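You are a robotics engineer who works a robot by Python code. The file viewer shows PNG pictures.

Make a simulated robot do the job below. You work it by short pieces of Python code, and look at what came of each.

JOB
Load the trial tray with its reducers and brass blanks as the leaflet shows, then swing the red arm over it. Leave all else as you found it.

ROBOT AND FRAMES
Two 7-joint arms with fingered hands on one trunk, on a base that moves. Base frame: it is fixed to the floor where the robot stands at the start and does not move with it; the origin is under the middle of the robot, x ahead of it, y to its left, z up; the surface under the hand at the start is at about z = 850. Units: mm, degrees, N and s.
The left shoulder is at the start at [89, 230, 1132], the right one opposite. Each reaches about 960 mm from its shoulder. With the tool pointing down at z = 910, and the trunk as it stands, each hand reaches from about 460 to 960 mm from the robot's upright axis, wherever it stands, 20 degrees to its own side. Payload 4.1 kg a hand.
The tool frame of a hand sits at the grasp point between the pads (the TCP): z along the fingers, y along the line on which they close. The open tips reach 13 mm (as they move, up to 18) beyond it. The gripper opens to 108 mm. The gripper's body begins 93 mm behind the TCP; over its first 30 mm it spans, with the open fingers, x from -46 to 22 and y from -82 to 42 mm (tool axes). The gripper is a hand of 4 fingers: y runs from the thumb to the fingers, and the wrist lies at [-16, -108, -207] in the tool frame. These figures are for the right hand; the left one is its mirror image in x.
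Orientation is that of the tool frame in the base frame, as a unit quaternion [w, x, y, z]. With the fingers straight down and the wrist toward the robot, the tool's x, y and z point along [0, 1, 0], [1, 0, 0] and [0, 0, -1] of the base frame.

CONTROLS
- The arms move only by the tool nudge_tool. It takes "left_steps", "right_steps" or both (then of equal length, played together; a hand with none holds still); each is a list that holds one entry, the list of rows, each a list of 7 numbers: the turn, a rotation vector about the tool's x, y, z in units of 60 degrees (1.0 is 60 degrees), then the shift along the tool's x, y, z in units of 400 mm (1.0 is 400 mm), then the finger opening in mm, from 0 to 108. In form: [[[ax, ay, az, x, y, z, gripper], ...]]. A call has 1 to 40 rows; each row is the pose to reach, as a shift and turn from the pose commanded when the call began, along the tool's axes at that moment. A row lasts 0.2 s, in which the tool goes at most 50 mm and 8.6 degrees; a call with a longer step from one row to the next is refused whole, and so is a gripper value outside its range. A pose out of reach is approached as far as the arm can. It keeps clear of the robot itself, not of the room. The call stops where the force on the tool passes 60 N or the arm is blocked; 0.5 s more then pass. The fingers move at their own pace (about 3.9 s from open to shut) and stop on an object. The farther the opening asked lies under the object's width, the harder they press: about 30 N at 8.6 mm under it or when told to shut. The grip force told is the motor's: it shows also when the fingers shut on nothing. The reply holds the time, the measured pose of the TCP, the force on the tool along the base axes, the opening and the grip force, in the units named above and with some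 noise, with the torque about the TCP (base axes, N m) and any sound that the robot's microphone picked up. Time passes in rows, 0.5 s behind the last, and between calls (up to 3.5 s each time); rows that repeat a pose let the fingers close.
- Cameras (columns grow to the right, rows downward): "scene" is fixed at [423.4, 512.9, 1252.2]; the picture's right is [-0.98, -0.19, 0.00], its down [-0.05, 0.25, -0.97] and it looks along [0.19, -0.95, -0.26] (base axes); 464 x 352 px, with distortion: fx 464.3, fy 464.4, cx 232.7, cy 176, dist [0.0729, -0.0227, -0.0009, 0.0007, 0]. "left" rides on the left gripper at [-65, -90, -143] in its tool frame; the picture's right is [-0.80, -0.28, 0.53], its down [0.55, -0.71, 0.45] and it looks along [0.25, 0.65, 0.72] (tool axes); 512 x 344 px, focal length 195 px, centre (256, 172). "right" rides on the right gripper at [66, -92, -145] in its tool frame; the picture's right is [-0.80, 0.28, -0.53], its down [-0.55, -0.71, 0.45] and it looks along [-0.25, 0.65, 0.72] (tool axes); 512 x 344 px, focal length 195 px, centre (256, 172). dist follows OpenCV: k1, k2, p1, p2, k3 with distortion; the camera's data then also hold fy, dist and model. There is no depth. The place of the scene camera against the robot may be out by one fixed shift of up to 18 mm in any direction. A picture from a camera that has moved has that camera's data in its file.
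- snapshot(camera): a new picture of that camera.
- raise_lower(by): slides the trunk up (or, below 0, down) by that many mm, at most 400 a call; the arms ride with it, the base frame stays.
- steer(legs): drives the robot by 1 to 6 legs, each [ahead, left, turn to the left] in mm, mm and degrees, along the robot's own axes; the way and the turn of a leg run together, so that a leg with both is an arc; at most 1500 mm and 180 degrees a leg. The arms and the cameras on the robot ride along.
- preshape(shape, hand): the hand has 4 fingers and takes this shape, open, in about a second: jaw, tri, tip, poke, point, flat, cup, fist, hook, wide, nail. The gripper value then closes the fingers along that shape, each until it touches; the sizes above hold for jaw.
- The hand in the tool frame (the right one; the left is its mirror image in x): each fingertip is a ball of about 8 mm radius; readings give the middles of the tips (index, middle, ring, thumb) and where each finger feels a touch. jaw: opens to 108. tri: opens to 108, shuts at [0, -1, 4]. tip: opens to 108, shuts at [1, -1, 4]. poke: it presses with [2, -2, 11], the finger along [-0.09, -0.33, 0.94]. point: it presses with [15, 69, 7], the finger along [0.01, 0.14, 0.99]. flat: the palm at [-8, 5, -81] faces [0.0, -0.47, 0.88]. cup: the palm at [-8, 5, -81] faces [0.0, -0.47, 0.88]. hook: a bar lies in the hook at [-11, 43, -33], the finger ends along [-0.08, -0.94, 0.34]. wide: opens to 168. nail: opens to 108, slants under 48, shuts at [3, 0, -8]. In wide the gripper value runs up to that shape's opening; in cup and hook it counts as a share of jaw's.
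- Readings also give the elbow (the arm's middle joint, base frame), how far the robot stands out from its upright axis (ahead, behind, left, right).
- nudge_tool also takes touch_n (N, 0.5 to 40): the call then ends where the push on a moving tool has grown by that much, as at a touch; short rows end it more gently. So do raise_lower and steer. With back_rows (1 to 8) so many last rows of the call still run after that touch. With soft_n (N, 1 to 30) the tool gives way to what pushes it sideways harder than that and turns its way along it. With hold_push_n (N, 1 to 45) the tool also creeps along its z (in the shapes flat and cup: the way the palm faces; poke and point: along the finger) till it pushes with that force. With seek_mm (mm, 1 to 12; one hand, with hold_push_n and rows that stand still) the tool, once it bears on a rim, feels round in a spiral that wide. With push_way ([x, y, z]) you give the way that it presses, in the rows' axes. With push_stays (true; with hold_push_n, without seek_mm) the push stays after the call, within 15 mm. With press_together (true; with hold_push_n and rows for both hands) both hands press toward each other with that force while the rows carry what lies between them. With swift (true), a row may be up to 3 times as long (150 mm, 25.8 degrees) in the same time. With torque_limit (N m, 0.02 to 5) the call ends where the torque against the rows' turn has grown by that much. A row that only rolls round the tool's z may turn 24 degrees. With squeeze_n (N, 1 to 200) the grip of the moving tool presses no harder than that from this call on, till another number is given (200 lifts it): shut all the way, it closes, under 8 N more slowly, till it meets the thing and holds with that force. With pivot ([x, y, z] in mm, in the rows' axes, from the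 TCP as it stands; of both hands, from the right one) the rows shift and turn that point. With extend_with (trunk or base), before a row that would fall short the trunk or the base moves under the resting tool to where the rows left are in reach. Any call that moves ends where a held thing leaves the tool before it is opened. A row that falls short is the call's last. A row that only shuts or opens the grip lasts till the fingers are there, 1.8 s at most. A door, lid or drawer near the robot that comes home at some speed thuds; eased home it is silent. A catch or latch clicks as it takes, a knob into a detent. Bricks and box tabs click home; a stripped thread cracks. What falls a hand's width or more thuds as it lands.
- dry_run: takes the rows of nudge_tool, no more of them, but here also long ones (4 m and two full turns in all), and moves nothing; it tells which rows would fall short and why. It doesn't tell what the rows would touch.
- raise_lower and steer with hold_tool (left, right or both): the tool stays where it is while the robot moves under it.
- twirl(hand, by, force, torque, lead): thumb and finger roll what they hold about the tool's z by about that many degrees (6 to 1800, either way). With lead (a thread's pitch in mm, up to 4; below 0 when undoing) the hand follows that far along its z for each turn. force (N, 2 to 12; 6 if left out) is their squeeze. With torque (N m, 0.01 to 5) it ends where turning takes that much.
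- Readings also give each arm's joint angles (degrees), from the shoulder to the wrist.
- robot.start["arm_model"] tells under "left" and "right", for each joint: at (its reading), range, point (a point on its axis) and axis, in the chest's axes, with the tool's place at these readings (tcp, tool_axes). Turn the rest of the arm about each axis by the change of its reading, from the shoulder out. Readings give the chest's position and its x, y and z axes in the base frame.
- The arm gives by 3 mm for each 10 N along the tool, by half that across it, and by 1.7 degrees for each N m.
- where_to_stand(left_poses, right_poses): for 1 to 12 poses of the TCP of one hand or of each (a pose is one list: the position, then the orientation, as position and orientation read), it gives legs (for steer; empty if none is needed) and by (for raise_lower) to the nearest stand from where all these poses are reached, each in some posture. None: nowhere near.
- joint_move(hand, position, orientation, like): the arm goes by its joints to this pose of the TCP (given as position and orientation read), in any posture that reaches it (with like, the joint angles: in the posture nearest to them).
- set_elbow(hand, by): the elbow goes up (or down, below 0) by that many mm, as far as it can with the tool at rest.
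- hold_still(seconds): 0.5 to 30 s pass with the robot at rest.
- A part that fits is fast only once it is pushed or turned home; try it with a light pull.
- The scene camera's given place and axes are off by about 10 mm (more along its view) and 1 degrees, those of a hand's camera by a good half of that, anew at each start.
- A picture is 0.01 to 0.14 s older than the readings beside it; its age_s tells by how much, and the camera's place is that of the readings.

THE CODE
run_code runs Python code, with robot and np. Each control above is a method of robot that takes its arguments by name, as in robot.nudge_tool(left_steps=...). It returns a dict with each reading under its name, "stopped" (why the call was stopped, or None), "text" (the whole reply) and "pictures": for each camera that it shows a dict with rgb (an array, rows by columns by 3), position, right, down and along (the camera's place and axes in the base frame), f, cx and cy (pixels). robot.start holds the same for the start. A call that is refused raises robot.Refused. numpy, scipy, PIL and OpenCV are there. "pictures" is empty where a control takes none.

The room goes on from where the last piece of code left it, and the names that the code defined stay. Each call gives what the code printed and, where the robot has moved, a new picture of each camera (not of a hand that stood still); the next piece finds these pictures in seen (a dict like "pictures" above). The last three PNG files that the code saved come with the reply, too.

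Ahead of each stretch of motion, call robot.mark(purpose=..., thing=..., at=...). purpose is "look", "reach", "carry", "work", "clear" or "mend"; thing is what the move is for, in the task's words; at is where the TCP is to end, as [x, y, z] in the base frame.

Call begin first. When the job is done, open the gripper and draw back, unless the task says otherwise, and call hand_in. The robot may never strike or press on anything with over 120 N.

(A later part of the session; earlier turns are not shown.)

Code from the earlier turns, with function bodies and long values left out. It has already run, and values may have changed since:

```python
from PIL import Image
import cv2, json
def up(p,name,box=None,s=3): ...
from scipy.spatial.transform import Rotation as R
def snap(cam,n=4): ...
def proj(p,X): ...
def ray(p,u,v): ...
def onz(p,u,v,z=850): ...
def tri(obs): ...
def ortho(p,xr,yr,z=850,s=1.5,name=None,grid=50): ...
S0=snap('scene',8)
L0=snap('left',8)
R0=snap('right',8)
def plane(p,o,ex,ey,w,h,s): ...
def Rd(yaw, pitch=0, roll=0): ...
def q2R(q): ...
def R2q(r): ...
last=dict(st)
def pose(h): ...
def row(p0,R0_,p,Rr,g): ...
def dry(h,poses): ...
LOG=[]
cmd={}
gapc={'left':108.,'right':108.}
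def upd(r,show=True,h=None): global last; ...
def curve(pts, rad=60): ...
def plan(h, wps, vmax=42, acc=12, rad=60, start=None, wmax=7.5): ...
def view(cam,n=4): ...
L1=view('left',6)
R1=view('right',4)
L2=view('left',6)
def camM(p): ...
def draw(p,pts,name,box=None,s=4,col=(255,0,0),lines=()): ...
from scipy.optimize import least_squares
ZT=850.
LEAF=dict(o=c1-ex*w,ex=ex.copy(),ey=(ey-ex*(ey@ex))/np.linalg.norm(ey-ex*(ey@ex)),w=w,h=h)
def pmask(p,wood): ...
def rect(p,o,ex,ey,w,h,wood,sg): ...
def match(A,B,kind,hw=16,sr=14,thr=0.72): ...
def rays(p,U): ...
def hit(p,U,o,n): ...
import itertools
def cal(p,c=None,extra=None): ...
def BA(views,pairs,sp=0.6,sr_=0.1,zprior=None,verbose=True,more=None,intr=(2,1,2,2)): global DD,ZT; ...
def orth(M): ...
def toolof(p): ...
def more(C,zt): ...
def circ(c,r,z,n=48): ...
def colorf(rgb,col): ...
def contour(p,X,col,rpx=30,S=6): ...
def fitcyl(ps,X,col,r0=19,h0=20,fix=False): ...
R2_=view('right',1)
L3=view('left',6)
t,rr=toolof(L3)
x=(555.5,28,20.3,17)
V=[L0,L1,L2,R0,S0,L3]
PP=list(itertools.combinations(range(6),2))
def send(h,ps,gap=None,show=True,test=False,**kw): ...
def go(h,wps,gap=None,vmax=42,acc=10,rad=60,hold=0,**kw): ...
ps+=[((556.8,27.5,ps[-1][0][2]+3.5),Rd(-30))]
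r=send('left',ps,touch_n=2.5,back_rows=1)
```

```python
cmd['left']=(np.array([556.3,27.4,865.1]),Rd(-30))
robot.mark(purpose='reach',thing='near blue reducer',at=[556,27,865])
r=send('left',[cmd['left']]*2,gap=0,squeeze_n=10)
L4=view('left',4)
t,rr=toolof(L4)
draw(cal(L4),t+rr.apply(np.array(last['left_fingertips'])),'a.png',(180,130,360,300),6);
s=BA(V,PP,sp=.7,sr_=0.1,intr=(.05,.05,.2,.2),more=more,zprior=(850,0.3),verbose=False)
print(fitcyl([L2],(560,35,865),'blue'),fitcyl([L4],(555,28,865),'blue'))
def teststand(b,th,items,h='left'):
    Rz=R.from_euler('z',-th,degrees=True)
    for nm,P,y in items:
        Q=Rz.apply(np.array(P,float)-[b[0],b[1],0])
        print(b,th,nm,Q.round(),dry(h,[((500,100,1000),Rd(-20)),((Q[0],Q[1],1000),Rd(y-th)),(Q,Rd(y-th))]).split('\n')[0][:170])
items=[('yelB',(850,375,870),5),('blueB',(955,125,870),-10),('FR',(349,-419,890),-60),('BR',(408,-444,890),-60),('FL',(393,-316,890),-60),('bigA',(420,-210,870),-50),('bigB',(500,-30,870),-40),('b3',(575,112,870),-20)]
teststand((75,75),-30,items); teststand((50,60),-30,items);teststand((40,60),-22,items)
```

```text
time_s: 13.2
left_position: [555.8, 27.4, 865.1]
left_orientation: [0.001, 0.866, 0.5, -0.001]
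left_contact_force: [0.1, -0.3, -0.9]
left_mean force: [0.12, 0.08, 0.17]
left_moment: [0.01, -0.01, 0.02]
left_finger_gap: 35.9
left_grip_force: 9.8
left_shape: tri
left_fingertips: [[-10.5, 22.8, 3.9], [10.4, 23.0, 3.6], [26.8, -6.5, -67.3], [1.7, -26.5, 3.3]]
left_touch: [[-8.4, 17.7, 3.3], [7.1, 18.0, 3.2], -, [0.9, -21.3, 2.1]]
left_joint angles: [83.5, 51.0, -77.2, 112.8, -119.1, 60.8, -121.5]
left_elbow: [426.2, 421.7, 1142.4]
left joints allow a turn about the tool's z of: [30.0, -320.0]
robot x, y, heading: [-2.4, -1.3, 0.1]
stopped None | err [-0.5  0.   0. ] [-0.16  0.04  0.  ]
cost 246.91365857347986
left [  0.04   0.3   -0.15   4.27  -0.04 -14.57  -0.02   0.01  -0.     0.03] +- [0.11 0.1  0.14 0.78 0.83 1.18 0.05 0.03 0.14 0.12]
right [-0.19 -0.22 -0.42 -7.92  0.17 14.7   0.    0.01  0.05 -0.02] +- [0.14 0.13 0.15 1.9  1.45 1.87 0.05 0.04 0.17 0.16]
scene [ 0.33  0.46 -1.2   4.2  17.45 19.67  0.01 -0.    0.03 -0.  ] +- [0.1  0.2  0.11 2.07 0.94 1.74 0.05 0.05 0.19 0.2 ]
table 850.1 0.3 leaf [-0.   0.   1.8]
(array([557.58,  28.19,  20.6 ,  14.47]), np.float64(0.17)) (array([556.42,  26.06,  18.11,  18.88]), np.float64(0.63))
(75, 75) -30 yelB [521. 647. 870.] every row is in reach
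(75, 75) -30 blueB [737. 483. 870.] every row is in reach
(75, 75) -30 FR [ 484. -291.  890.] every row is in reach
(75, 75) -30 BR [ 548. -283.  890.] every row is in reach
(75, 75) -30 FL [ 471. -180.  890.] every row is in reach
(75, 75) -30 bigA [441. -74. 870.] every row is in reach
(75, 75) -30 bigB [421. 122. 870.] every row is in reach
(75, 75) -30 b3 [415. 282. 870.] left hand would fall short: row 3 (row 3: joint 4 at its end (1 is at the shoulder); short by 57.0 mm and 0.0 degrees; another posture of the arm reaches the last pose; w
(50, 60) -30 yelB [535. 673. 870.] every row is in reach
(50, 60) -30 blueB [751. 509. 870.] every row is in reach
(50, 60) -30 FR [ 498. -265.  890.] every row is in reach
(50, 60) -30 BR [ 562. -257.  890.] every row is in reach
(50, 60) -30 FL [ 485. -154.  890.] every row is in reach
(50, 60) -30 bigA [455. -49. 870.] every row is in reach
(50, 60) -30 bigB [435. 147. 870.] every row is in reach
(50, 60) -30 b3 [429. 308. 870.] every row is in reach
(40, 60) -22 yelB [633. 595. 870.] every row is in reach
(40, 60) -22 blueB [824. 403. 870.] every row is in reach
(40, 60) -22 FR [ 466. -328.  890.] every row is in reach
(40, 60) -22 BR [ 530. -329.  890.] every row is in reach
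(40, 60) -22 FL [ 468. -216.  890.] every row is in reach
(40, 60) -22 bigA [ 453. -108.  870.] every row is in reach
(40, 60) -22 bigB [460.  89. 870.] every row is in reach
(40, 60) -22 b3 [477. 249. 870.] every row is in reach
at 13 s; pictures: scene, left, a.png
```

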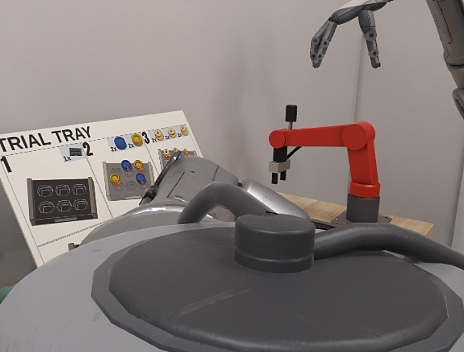

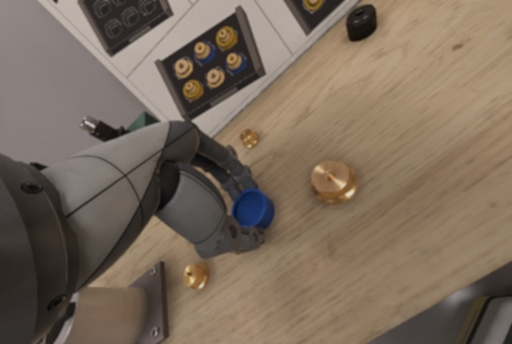

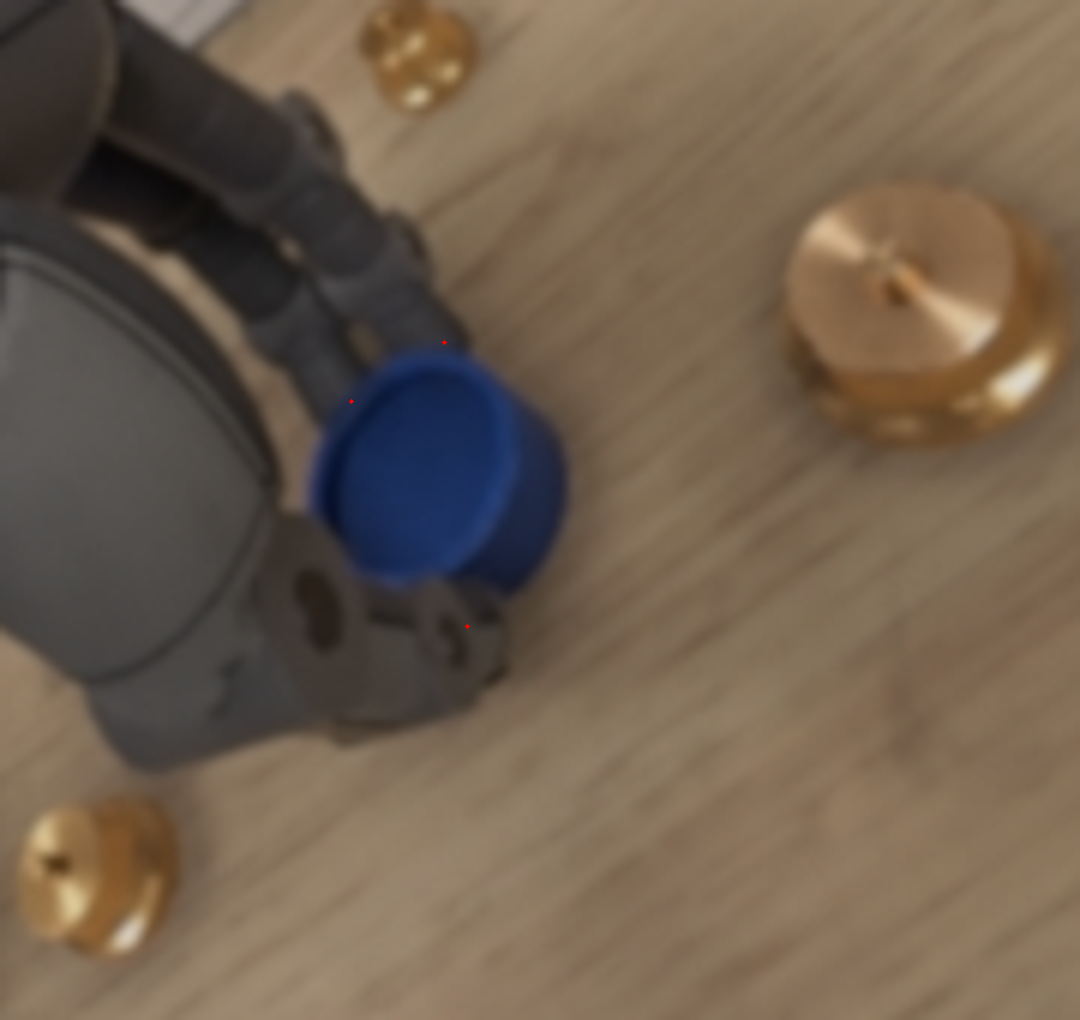

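```python
robot.mark(purpose='carry',thing='blue reducer to the front right pocket',at=[349,-419,885])
r=go('left',[((556,27.4,915),None),((530,-35,955),Rd(-30))],rad=35)
r=upd(robot.steer(legs=[[32,70,-26]],hold_tool='right'))
L5=view('left',6); R5=view('right',6); S5=view('scene',4)
up(L5,'a.png')
```

```text
time_s: 15.1
left_position: [531.5, -34.0, 955.6]
left_orientation: [0.001, 0.866, 0.5, -0.001]
left_contact_force: [-0.1, 0.0, 0.1]
left_moment: [-0.01, -0.01, 0.0]
left_finger_gap: 33.0
left_grip_force: 9.7
left_shape: tri
left_fingertips: [[-10.4, 23.4, 4.8], [8.7, 23.2, 4.3], [26.2, -4.2, -71.2], [1.7, -26.5, 3.3]]
left_touch: [[-8.2, 18.0, 4.1], [6.2, 17.7, 4.6], -, [1.4, -21.6, 2.1]]
left_joint angles: [93.7, 44.9, -72.6, 111.6, -110.6, 69.6, -117.6]
left_elbow: [443.5, 365.6, 1197.4]
left joints allow a turn about the tool's z of: [30.0, -350.0]
robot x, y, heading: [-2.4, -1.3, 0.1]
stopped None | err [1.5 1.  0.6] [-0.16  0.04  0.  ]
time_s: 19.4
left_position: [510.0, -199.4, 955.2]
left_orientation: [0.001, 0.956, 0.294, -0.002]
left_contact_force: [0.2, -0.5, -0.3]
left_moment: [0.03, 0.03, -0.02]
left_finger_gap: 33.0
left_grip_force: 10.0
left_shape: tri
left_fingertips: [[-10.4, 23.4, 4.8], [8.7, 23.2, 4.3], [26.2, -4.2, -71.2], [1.7, -26.5, 3.3]]
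left_touch: [[-8.7, 17.8, 5.1], [6.1, 17.6, 4.5], -, [0.6, -20.6, 1.9]]
left_joint angles: [93.7, 44.8, -72.6, 111.7, -110.7, 69.6, -117.4]
left_elbow: [607.2, 200.8, 1198.2]
right_position: [380.5, -556.0, 1216.9]
right_orientation: [-0.002, 0.708, 0.706, 0.002]
right_contact_force: [0.9, -0.1, 0.1]
right_moment: [-0.01, 0.02, 0.01]
right_finger_gap: 107.9
right_grip_force: 0.1
right_shape: jaw
right_fingertips: [[9.2, 61.6, 4.3], [-10.6, 62.0, 3.8], [-28.2, 62.3, 0.4], [-6.7, -61.1, 2.2]]
right_joint angles: [-21.3, 130.8, 43.0, 93.6, 131.8, -63.5, -1.7]
right_elbow: [-48.4, -469.4, 1347.3]
robot x, y, heading: [47.2, 65.1, -25.9]
at 19 s; pictures: scene, left, a.png
```

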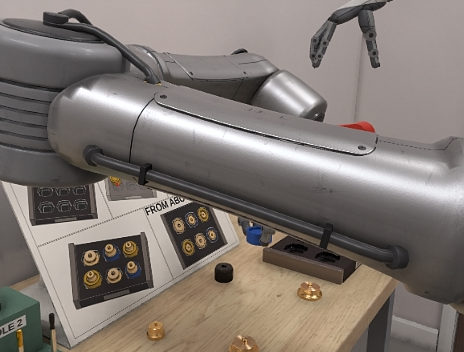

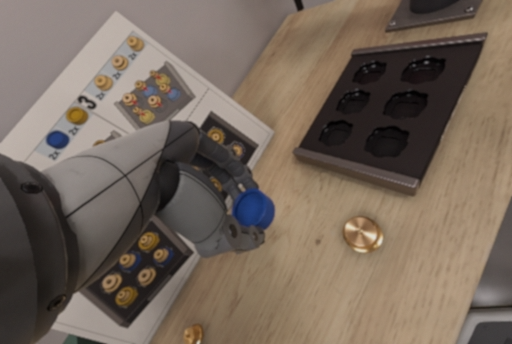

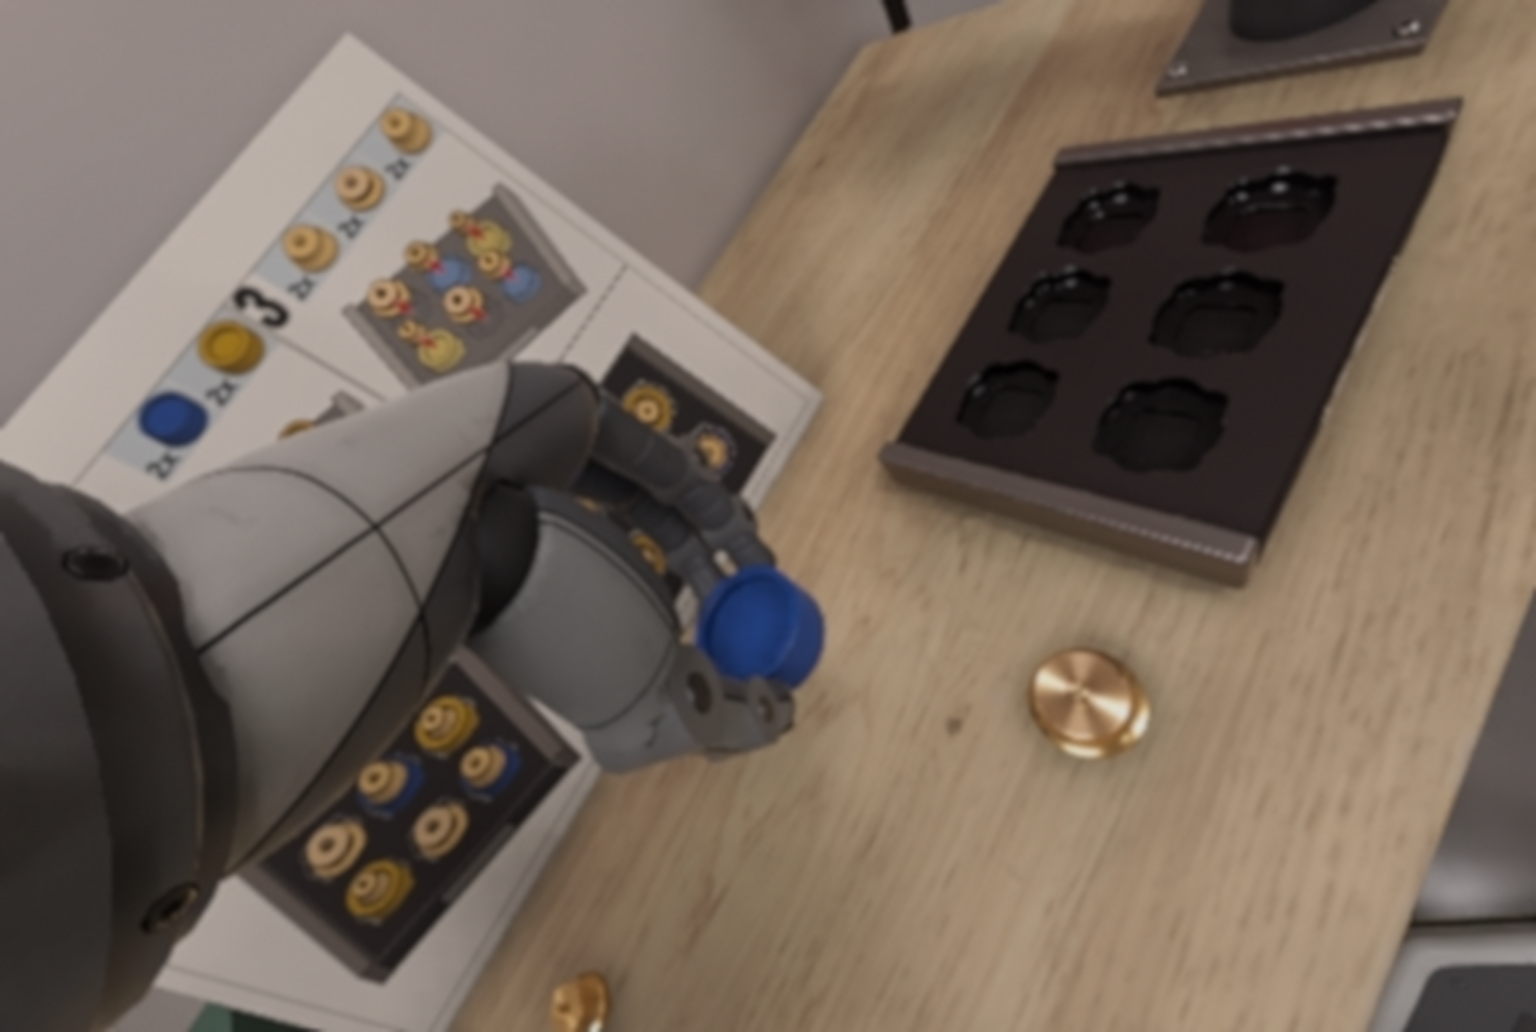

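```python
cmd['left']=(np.array([508.9,-199.6,955]),Rd(-56)); cmd['right']=pose('right')
V=[L0,L1,L2,R0,S0,L3,L5,R5]; PP=list(itertools.combinations(range(8),2))
s=BA(V,PP,sp=.8,sr_=0.12,intr=(.05,.05,.2,.2),more=more,zprior=(850,0.3),verbose=False); print(s.x[34:].reshape(-1,6).round(2))
EX=s.x[34:].reshape(-1,6)
qL,qR,qS=cal(L5,None,EX[6]),cal(R0,None,EX[3]),cal(S0,None,EX[4])
# pocket centres
uL={'BL':(1007,399),'BM':(1059,305),'BR':(1108,217),'FL':(1160,425),'FM':(1216,313),'FR':(1269,211)}
uS={'BL':(531,337),'BM':(621,276),'BR':(701,220),'FL':(753,402),'FM':(835,331),'FR':(909,270)}
uR={'BL':(299,540),'BM':(348,603),'BR':(396,667),'FL':(182,586),'FM':(236,658),'FR':(288,731)}
for k in uL:
    print(k,tri([(qL,uL[k][0]/3-1/3,uL[k][1]/3-1/3),(qR,uR[k][0]/3-1/3,uR[k][1]/3-1/3),(qS,220+uS[k][0]/7-.43,200+uS[k][1]/7-.43)]))
def bright(im,g=3.): return np.clip(im.astype(float)*g,0,255).astype(np.uint8)
def bq(q,g=3.): q=dict(q); q['rgb']=bright(q['rgb'],g); return q
Image.fromarray(np.hstack([ortho(bq(q),(280,530),(-520,-240),z=874,s=2.8) for q in (qL,qR)])).save('a.png')
```

```text
cost 399.22117029270555
left [ -0.02   0.23  -0.22   5.22  -0.4  -16.06  -0.02   0.01   0.03  -0.03] +- [0.1  0.09 0.12 0.66 0.71 0.9  0.05 0.03 0.1  0.09]
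right [-0.06 -0.26 -0.5  -6.06  1.43 14.8   0.    0.    0.05 -0.06] +- [0.12 0.11 0.13 1.58 1.16 1.49 0.05 0.04 0.16 0.14]
scene [ 0.32  0.37 -1.22  6.4  16.78 19.3   0.02 -0.    0.01  0.02] +- [0.12 0.19 0.13 1.83 0.97 1.69 0.05 0.05 0.18 0.19]
table 850.1 0.3 leaf [-0.2  0.  -0.3]
[[-0.01 -0.01  0.03 -0.69 -0.13  0.73]
 [-0.05  0.03 -0.07  0.16 -0.49 -0.27]
 [ 0.02  0.07  0.13 -0.03  0.03  0.01]
 [-0.02  0.08 -0.02 -0.29  0.14  0.05]
 [-0.01  0.02 -0.   -0.03 -0.06 -0.12]
 [ 0.   -0.02 -0.07  0.71 -0.56 -0.97]
 [-0.   -0.04  0.01 -0.25  1.14  0.31]
 [ 0.01 -0.05  0.06  0.43 -0.07 -0.48]]
BL (array([ 452.23685411, -341.66626587,  871.78011571]), [array([-0.2, -0.3]), array([ 0.3, -0.4]), array([0.6, 0.4])])
BM (array([ 430.45933032, -393.54585382,  871.75916156]), [array([-0.1, -0.1]), array([ 0.1, -0.2]), array([0.2, 0.1])])
BR (array([ 408.64901825, -444.99439846,  871.7900833 ]), [array([0.1, 0.1]), array([ 0.2, -0.2]), array([0.2, 0. ])])
FL (array([ 393.20027492, -316.20060146,  871.49714097]), [array([-0.6,  0.1]), array([ 0., -0.]), array([0.4, 0. ])])
FM (array([ 371.27707986, -368.27707524,  872.04097495]), [array([-0.3, -0. ]), array([ 0. , -0.1]), array([0.2, 0.1])])
FR (array([ 349.12784496, -419.32148226,  871.94426717]), [array([ 0.2, -0.2]), array([ 0.3, -0.3]), array([0.2, 0.1])])
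at 19 s; pictures: a.png
```

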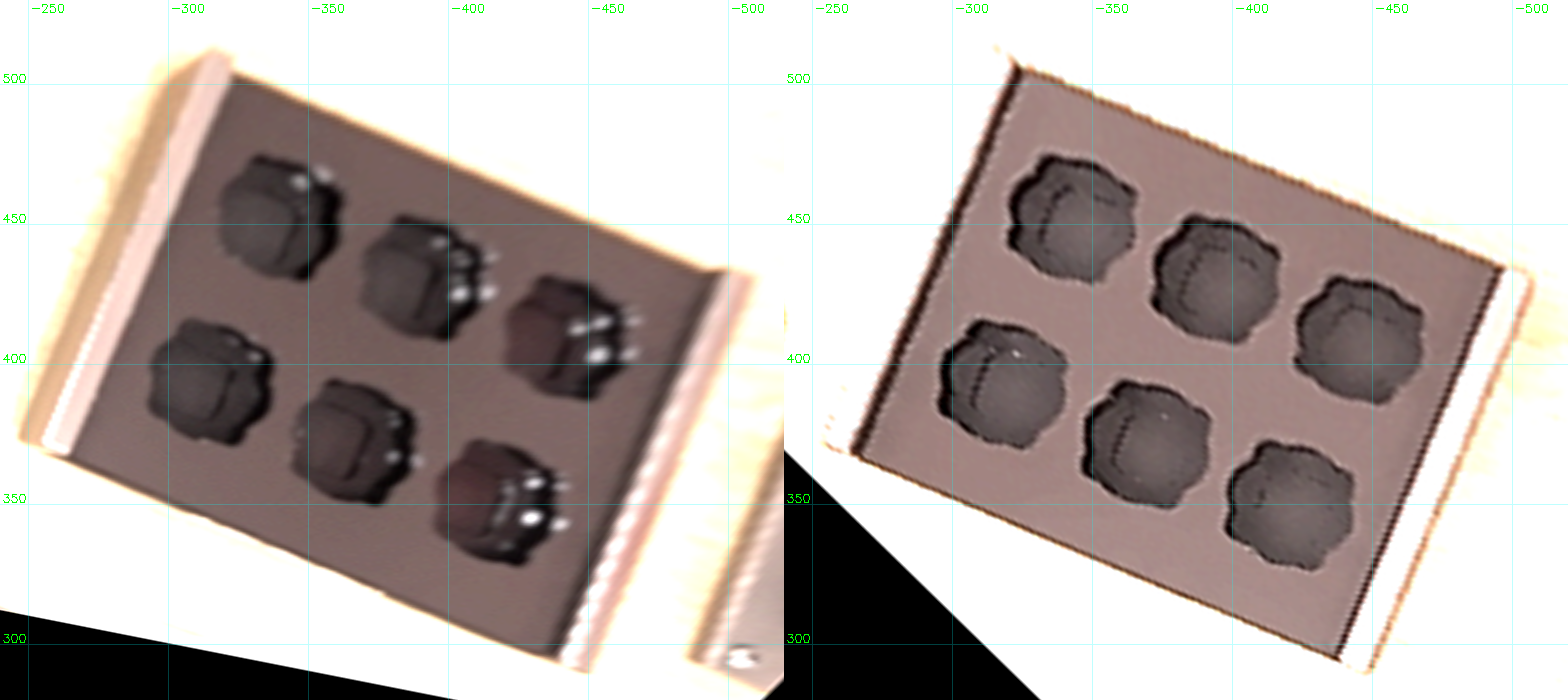

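```python
PK={'BL':(452.2,-341.7),'BM':(430.4,-393.4),'BR':(408.5,-445.0),'FL':(393.2,-316.4),'FM':(371.2,-368.1),'FR':(349.2,-419.6)}
PK={k:np.array(v) for k,v in PK.items()}
W=[((365,-400,925),Rd(-60)),((350,-420,894),Rd(-60))]
go('left',W,test=True)
r=go('left',W,acc=7,rad=40)
L6=view('left',6); R6=view('right',6); S6=view('scene',4)
def check(pL,pR,k,name='a.png',g=1.8,rad=20.2,hh=17,zb=15.1,off=(-0.4,-0.8),zp=872,rp=21.5):
    t,rr=pose('left'); c=t+rr.apply([off[0],off[1],0]); ims=[]
    for p,hw,s in((pL,48,8),(pR,24,16)):
        q=bq(cal(p),g); u=proj(q,np.array([[*PK[k],zp]]))[0].round().astype(int); box=(u[0]-hw,u[1]-hw,u[0]+hw,u[1]+hw)
        ims.append(draw(q,[],None,box,s,lines=[circ(PK[j],rp,zp) for j in PK]+[circ(c,rad,t[2]-zb),circ(c,rad,t[2]-zb+hh)]))
    Image.fromarray(np.hstack(ims)).save(name)
check(L6,R6,'FR'); print(toolof(L6)[0])
```

```text
11 every row is in reach
left fingertips at the last pose, as now bent (base frame): [[354.0, -446.0, 890.0], [370.0, -436.0, 891.0], [372.0, -403.0, 966.0], [339.0, -396.0, 892.0]]
time_s: 22.2
left_position: [350.3, -421.2, 895.2]
left_orientation: [0.0, 0.965, 0.261, -0.003]
left_contact_force: [-0.1, 0.0, -1.0]
left_moment: [0.01, -0.02, 0.0]
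left_finger_gap: 33.0
left_grip_force: 10.4
left_shape: tri
left_fingertips: [[-10.4, 23.4, 4.8], [8.7, 23.2, 4.3], [26.2, -4.2, -71.2], [1.7, -26.5, 3.3]]
left_touch: [[-7.5, 18.1, 5.3], [6.6, 18.4, 3.6], -, [0.9, -21.8, 2.3]]
left_joint angles: [100.5, 4.1, -75.9, 79.5, -117.4, 69.4, -111.5]
left_elbow: [492.8, -43.7, 1159.8]
left joints allow a turn about the tool's z of: [40.0, -30.0]
robot x, y, heading: [47.1, 65.0, -25.9]
stopped None | err [ 0.3 -1.2  1.2] [-0.09  0.33  0.27]
[ 349.37327149 -421.69157112  894.46600029]
at 22 s; pictures: scene, left, a.png
```

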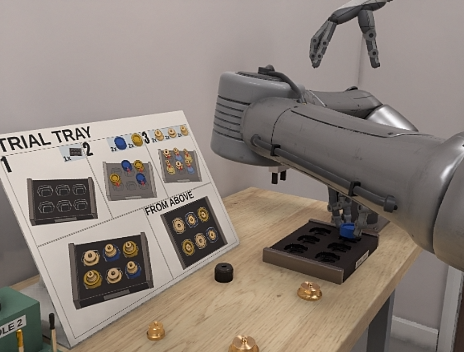

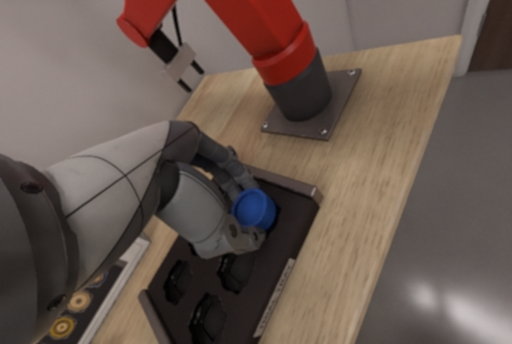

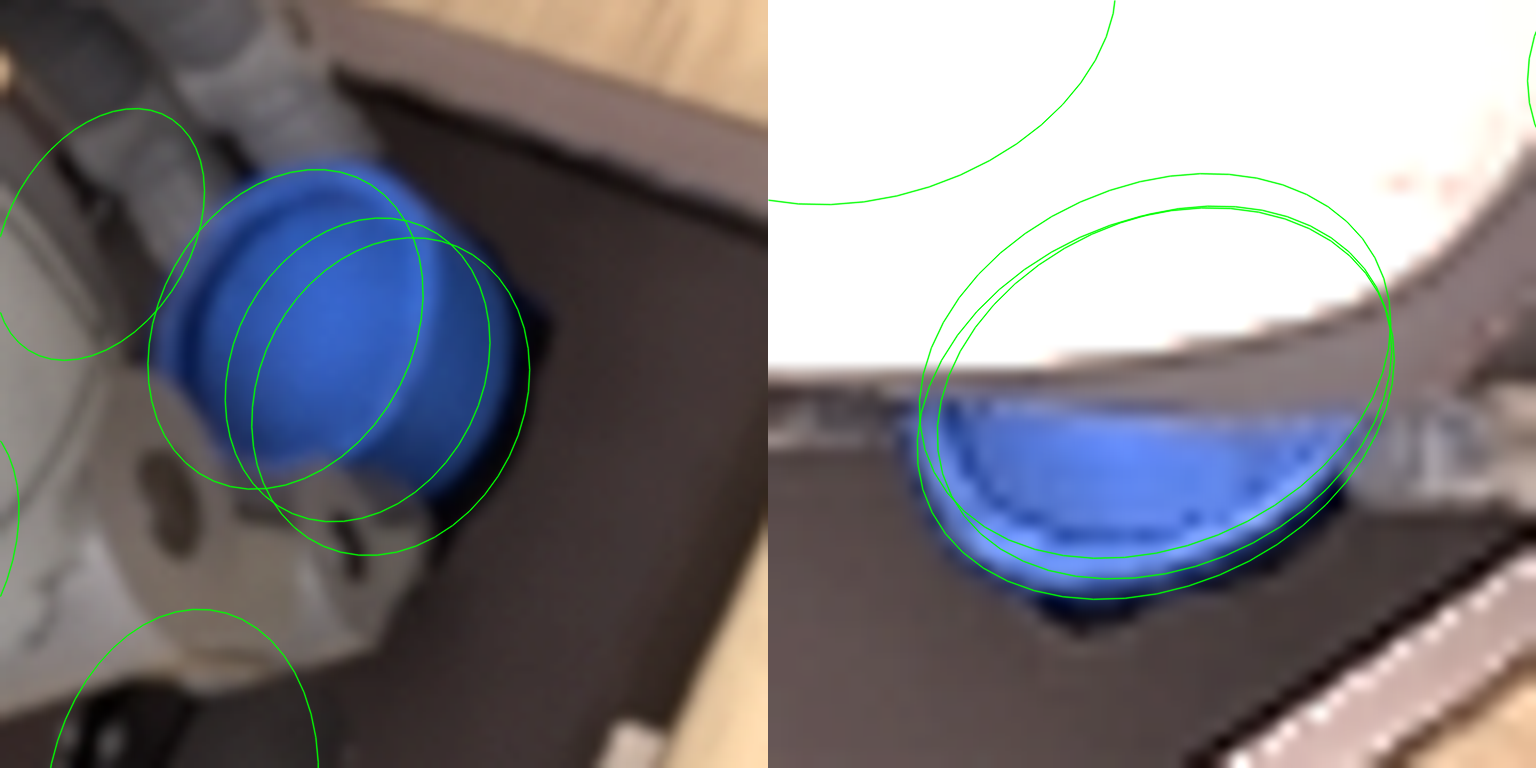

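```python
def oc(q,c,z,r=(20.2,),hw=40,s=9,g=2.):
    im=np.ascontiguousarray(ortho(bq(q,g),(c[0]-hw,c[0]+hw),(c[1]-hw,c[1]+hw),z=z,s=s,grid=0))
    for x in r: cv2.circle(im,(int(hw*s*16),int(hw*s*16)),int(x*s*16),(0,255,0),1,cv2.LINE_AA,4)
    cv2.drawMarker(im,(int(hw*s),int(hw*s)),(255,0,0),0,12,1)
    return im[:int(2*hw*s)-1,:int(2*hw*s)-1]
V=[L0,L1,L2,R0,S0,L3,L5,R6,L6]; PP=list(itertools.combinations(range(9),2))
s=BA(V,PP,sp=.8,sr_=0.12,intr=(.05,.05,.2,.2),more=more,zprior=(850,0.3),verbose=False); EX=s.x[34:].reshape(-1,6); print(EX.round(2))
qL,qR,qS=cal(L6,None,EX[8]),cal(R6,None,EX[7]),cal(S6,None,EX[4]); q0=cal(R0,None,EX[3])
c=PK['FR']
Image.fromarray(np.vstack([np.hstack([oc(q0,c,872,(21.5,),s=6.4,g=3),oc(qR,c,872,(21.5,),s=6.4,g=3),oc(qR,c,897,s=6.4,g=1.5)]),np.hstack([oc(qL,c,872,(21.5,),s=6.4,g=3),oc(qL,c,880,s=6.4,g=3),oc(qL,c,897,s=6.4)])])).save('a.png')
draw(bq(qS,1.6),[],'b.png',(310,205,385,260),16,lines=[circ(PK[j],21.5,872) for j in PK]+[circ(c,20.2,880),circ(c,20.2,897)]);
```

```text
cost 478.22939364793945
left [  0.02   0.24  -0.14   5.07  -0.21 -16.19  -0.03  -0.     0.02  -0.02] +- [0.07 0.07 0.09 0.62 0.65 0.69 0.04 0.03 0.09 0.09]
right [-0.09 -0.21 -0.42 -6.72  1.9  14.14  0.    0.    0.01 -0.03] +- [0.1  0.1  0.11 1.26 1.01 1.1  0.05 0.04 0.16 0.13]
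scene [ 0.32  0.45 -1.19  5.53 16.75 19.06  0.02 -0.    0.03  0.02] +- [0.12 0.16 0.12 1.45 0.93 1.47 0.05 0.05 0.18 0.19]
table 850.1 0.3 leaf [ 0.1 -0.  -0.2]
[[-0.05 -0.02  0.02 -0.93 -0.11  0.68]
 [-0.07  0.02 -0.06  0.24 -0.49 -0.31]
 [ 0.01  0.08  0.14  0.05 -0.03 -0.02]
 [-0.02  0.07 -0.02 -0.37  0.17 -0.05]
 [-0.01  0.02 -0.   -0.03 -0.05 -0.12]
 [-0.02 -0.01 -0.07  0.8  -0.52 -1.05]
 [-0.02 -0.02  0.   -0.5   1.27  0.17]
 [ 0.01 -0.05  0.05  0.47 -0.09 -0.39]
 [ 0.08 -0.1  -0.01  0.27 -0.13  0.39]]
at 22 s; pictures: a.png, b.png
```

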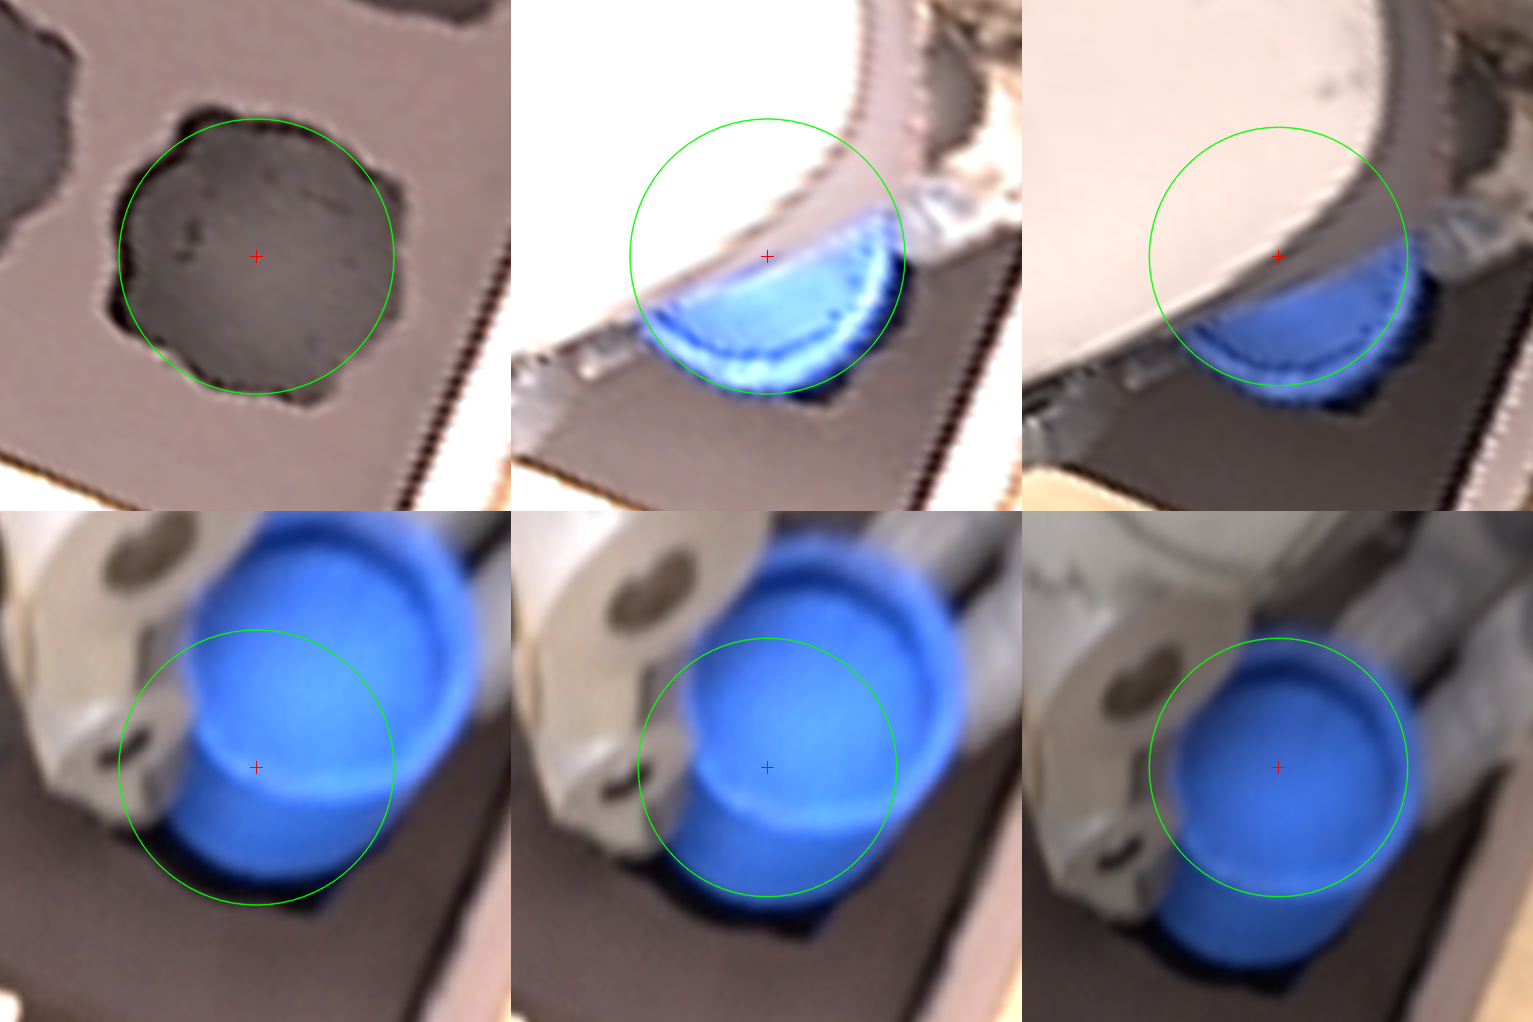

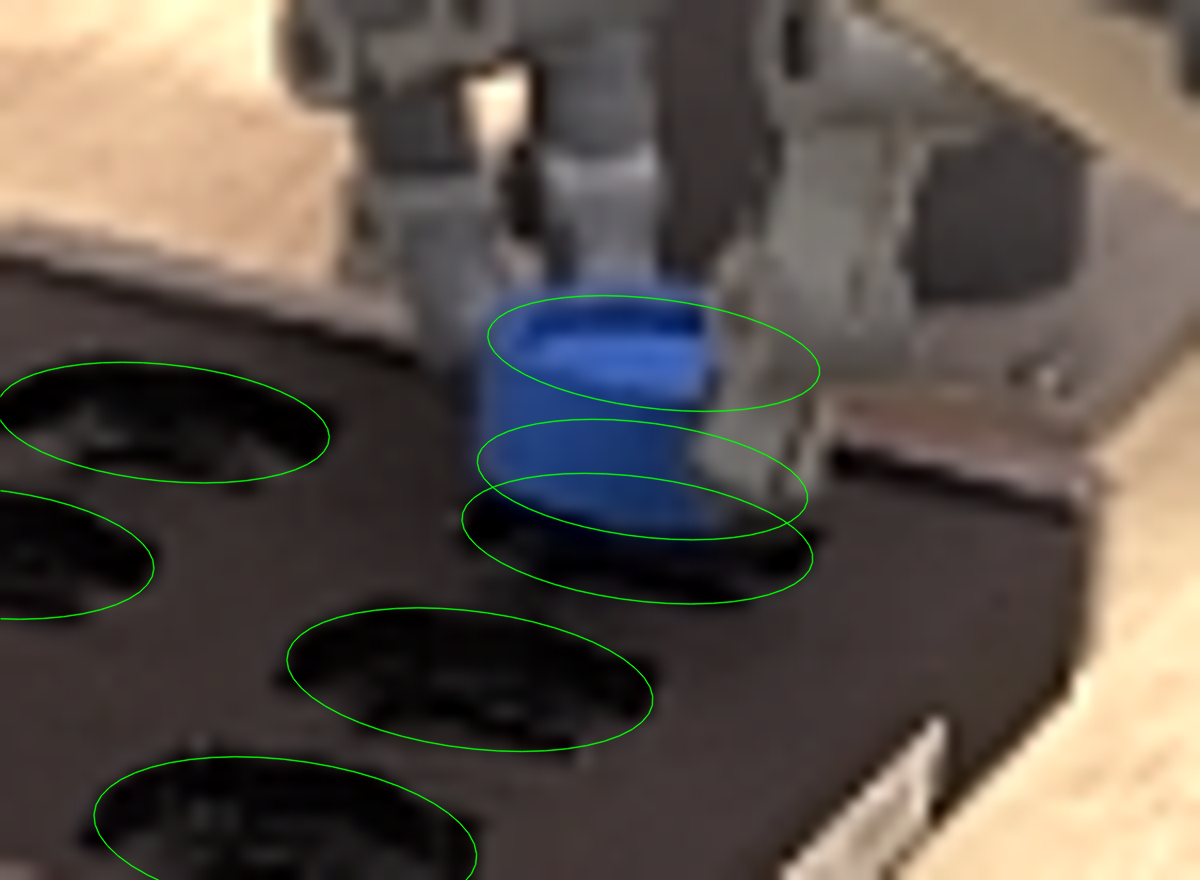

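```python
def lower(h,xy,z1,z2,step=0.8,touch=2.5,fast=3.0,**kw):
    p0,r0=cmd[h]; n=max(2,int(np.ceil((p0[2]-z1)/fast)))
    ps=[(np.r_[p0[:2]+(np.array(xy)-p0[:2])*min(1,(i+1)/max(1,n-1)),p0[2]+(z1-p0[2])*(i+1)/n],r0) for i in range(n)]
    ps+=[(np.r_[xy,z],r0) for z in np.arange(z1-step,z2-1e-6,-step)]
    return send(h,ps,touch_n=touch,**kw)
r=lower('left',(350.5,-418.9),889.5,881.5)
L7=view('left',4); R7=view('right',4); S7=view('scene',4)
def look3(k,pL,pR,pS,name='a.png',z=880):
    ims=[]
    for p,hw,g in((pL,42,2),(pR,26,1.7),(pS,22,1.6)):
        q=bq(cal(p),g); u=proj(q,np.array([[*PK[k],z]]))[0].round().astype(int); box=(u[0]-hw,u[1]-hw,u[0]+hw,u[1]+hw)
        ims.append(cv2.resize(draw(q,[],None,box,256/hw),(512,512)))
    Image.fromarray(np.hstack(ims)).save(name)
look3('FR',L7,R7,S7)
```

```text
time_s: 25.2
left_position: [352.0, -421.3, 884.8]
left_orientation: [0.0, 0.965, 0.26, -0.003]
left_contact_force: [1.3, 0.0, 0.4]
left_moment: [-0.01, -0.01, 0.01]
left_finger_gap: 34.8
left_grip_force: 10.0
left_shape: tri
left_fingertips: [[-8.5, 23.4, 3.7], [8.7, 23.2, 4.3], [26.2, -4.2, -71.2], [1.7, -26.5, 3.3]]
left_touch: [[-7.6, 17.9, 4.0], [7.1, 18.0, 4.4], -, [1.8, -21.7, 1.9]]
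left_joint angles: [99.8, 3.9, -76.7, 79.6, -118.2, 68.7, -111.1]
left_elbow: [497.7, -43.6, 1152.5]
left joints allow a turn about the tool's z of: [40.0, -30.0]
robot x, y, heading: [47.1, 65.0, -25.9]
stopped in row 12 (left hand): the force on the tool changed by as much as was asked; the commanded pose now lies on the row's line, as far along as the tool got
stopped stopped in row 12 (left hand): the force on the tool changed by as much as was asked; the commanded pose now lies on the row's line, as far along as the tool got | err [0. 0. 0.] [0. 0. 0.]
at 25 s; pictures: scene, left, a.png
```

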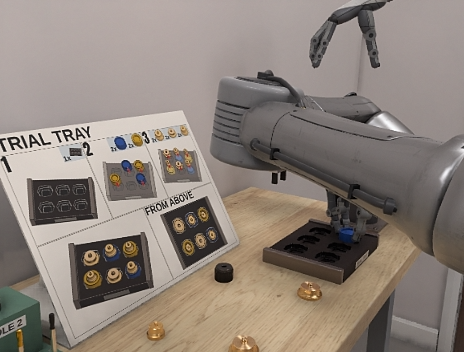

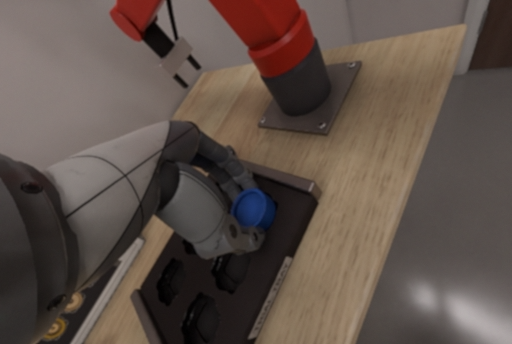

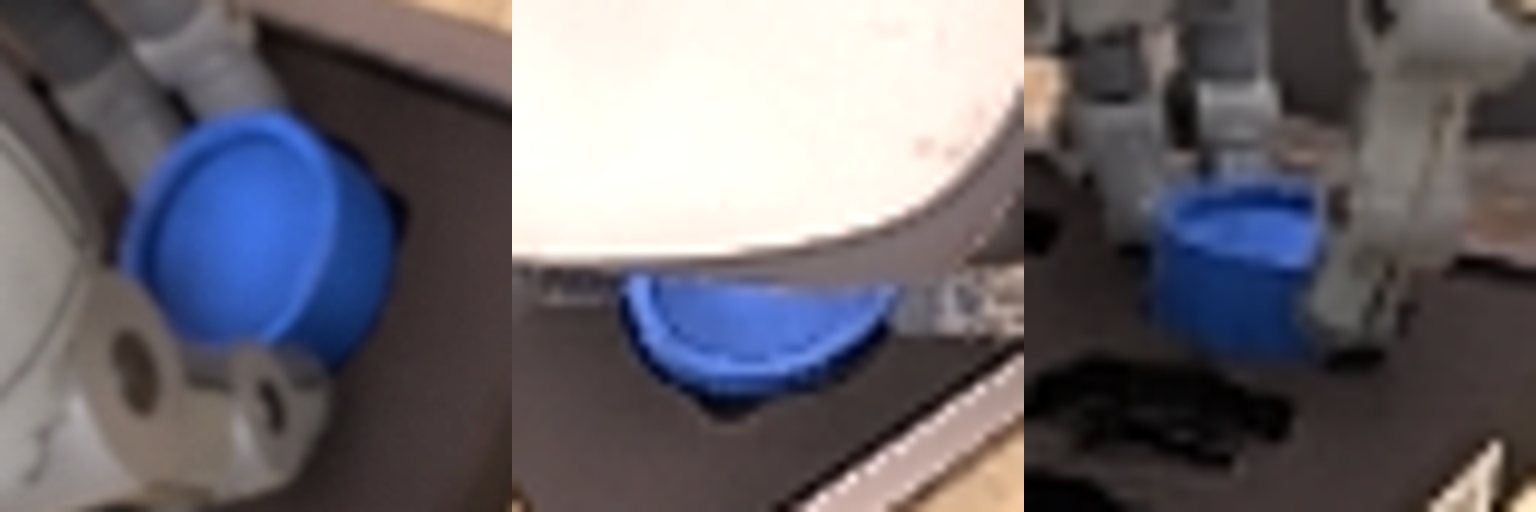

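```python
print(toolof(L7)[0])
def refine(p,refs,kinds='tl',verbose=True):
    # pose of one view against calibrated reference views
    D=[]
    for ref,qr in refs:
        for k in kinds:
            m=match(ref,p,k)
            if len(m)>=3:
                o,n,B=(np.array([0,0,ZT]),np.array([0,0,1.]),np.eye(3)[:,:2]) if k=='t' else (LEAF['o'],LEAF['n'],np.stack([LEAF['ex'],LEAF['ey']],1))
                D.append((hit(qr,np.array([x[0] for x in m]),o,n),np.array([x[1] for x in m]),np.array([x[2] for x in m]),o,n,B))
    def res(x):
        q=cal(p,None,x); out=[x/np.array([.15]*3+[1]*3)]
        for X,U,W,o,n,B in D:
            e=np.einsum('nij,nj->ni',W,(hit(q,U,o,n)-X)@B).ravel()/0.5; out.append(np.sign(e)*np.sqrt(2*np.log1p(e*e/2)))
        return np.concatenate(out)
    s=least_squares(res,np.zeros(6))
    if verbose: print('refine',p['cam'],sum(len(d[0]) for d in D),s.x.round(2))
    return cal(p,None,s.x)
REF=[(v,cal(v,None,EX[i])) for i,v in enumerate(V)]
qL=refine(L7,[REF[3],REF[6],REF[8]]); qR=refine(R7,[REF[3],REF[7]])
c=PK['FR']
a=np.hstack([oc(qR,c,888,s=6.4,g=2),oc(qL,c,872,(21.5,),s=6.4,g=3),oc(qL,c,888,s=6.4)])
box=(222,178,286,242)
b=np.hstack([draw(bq(cal(p),1.8),[],None,box,8) for p in (L4,L6,L7)])
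Image.fromarray(np.vstack([a,b[:,:a.shape[1]]])).save('a.png')
draw(bq(cal(S7,None,EX[4]),2.2),[],'b.png',(310,205,385,260),16,lines=[circ(PK[j],21.5,872) for j in PK]+[circ(c,20.2,888)]);
```

```text
[ 351.73391247 -422.67230134  884.96609998]
refine left 113 [ 0.03 -0.04 -0.02 -0.43  1.53 -0.3 ]
refine right 246 [ 0.   -0.04  0.06  0.51  0.01 -0.37]
at 25 s; pictures: a.png, b.png
```

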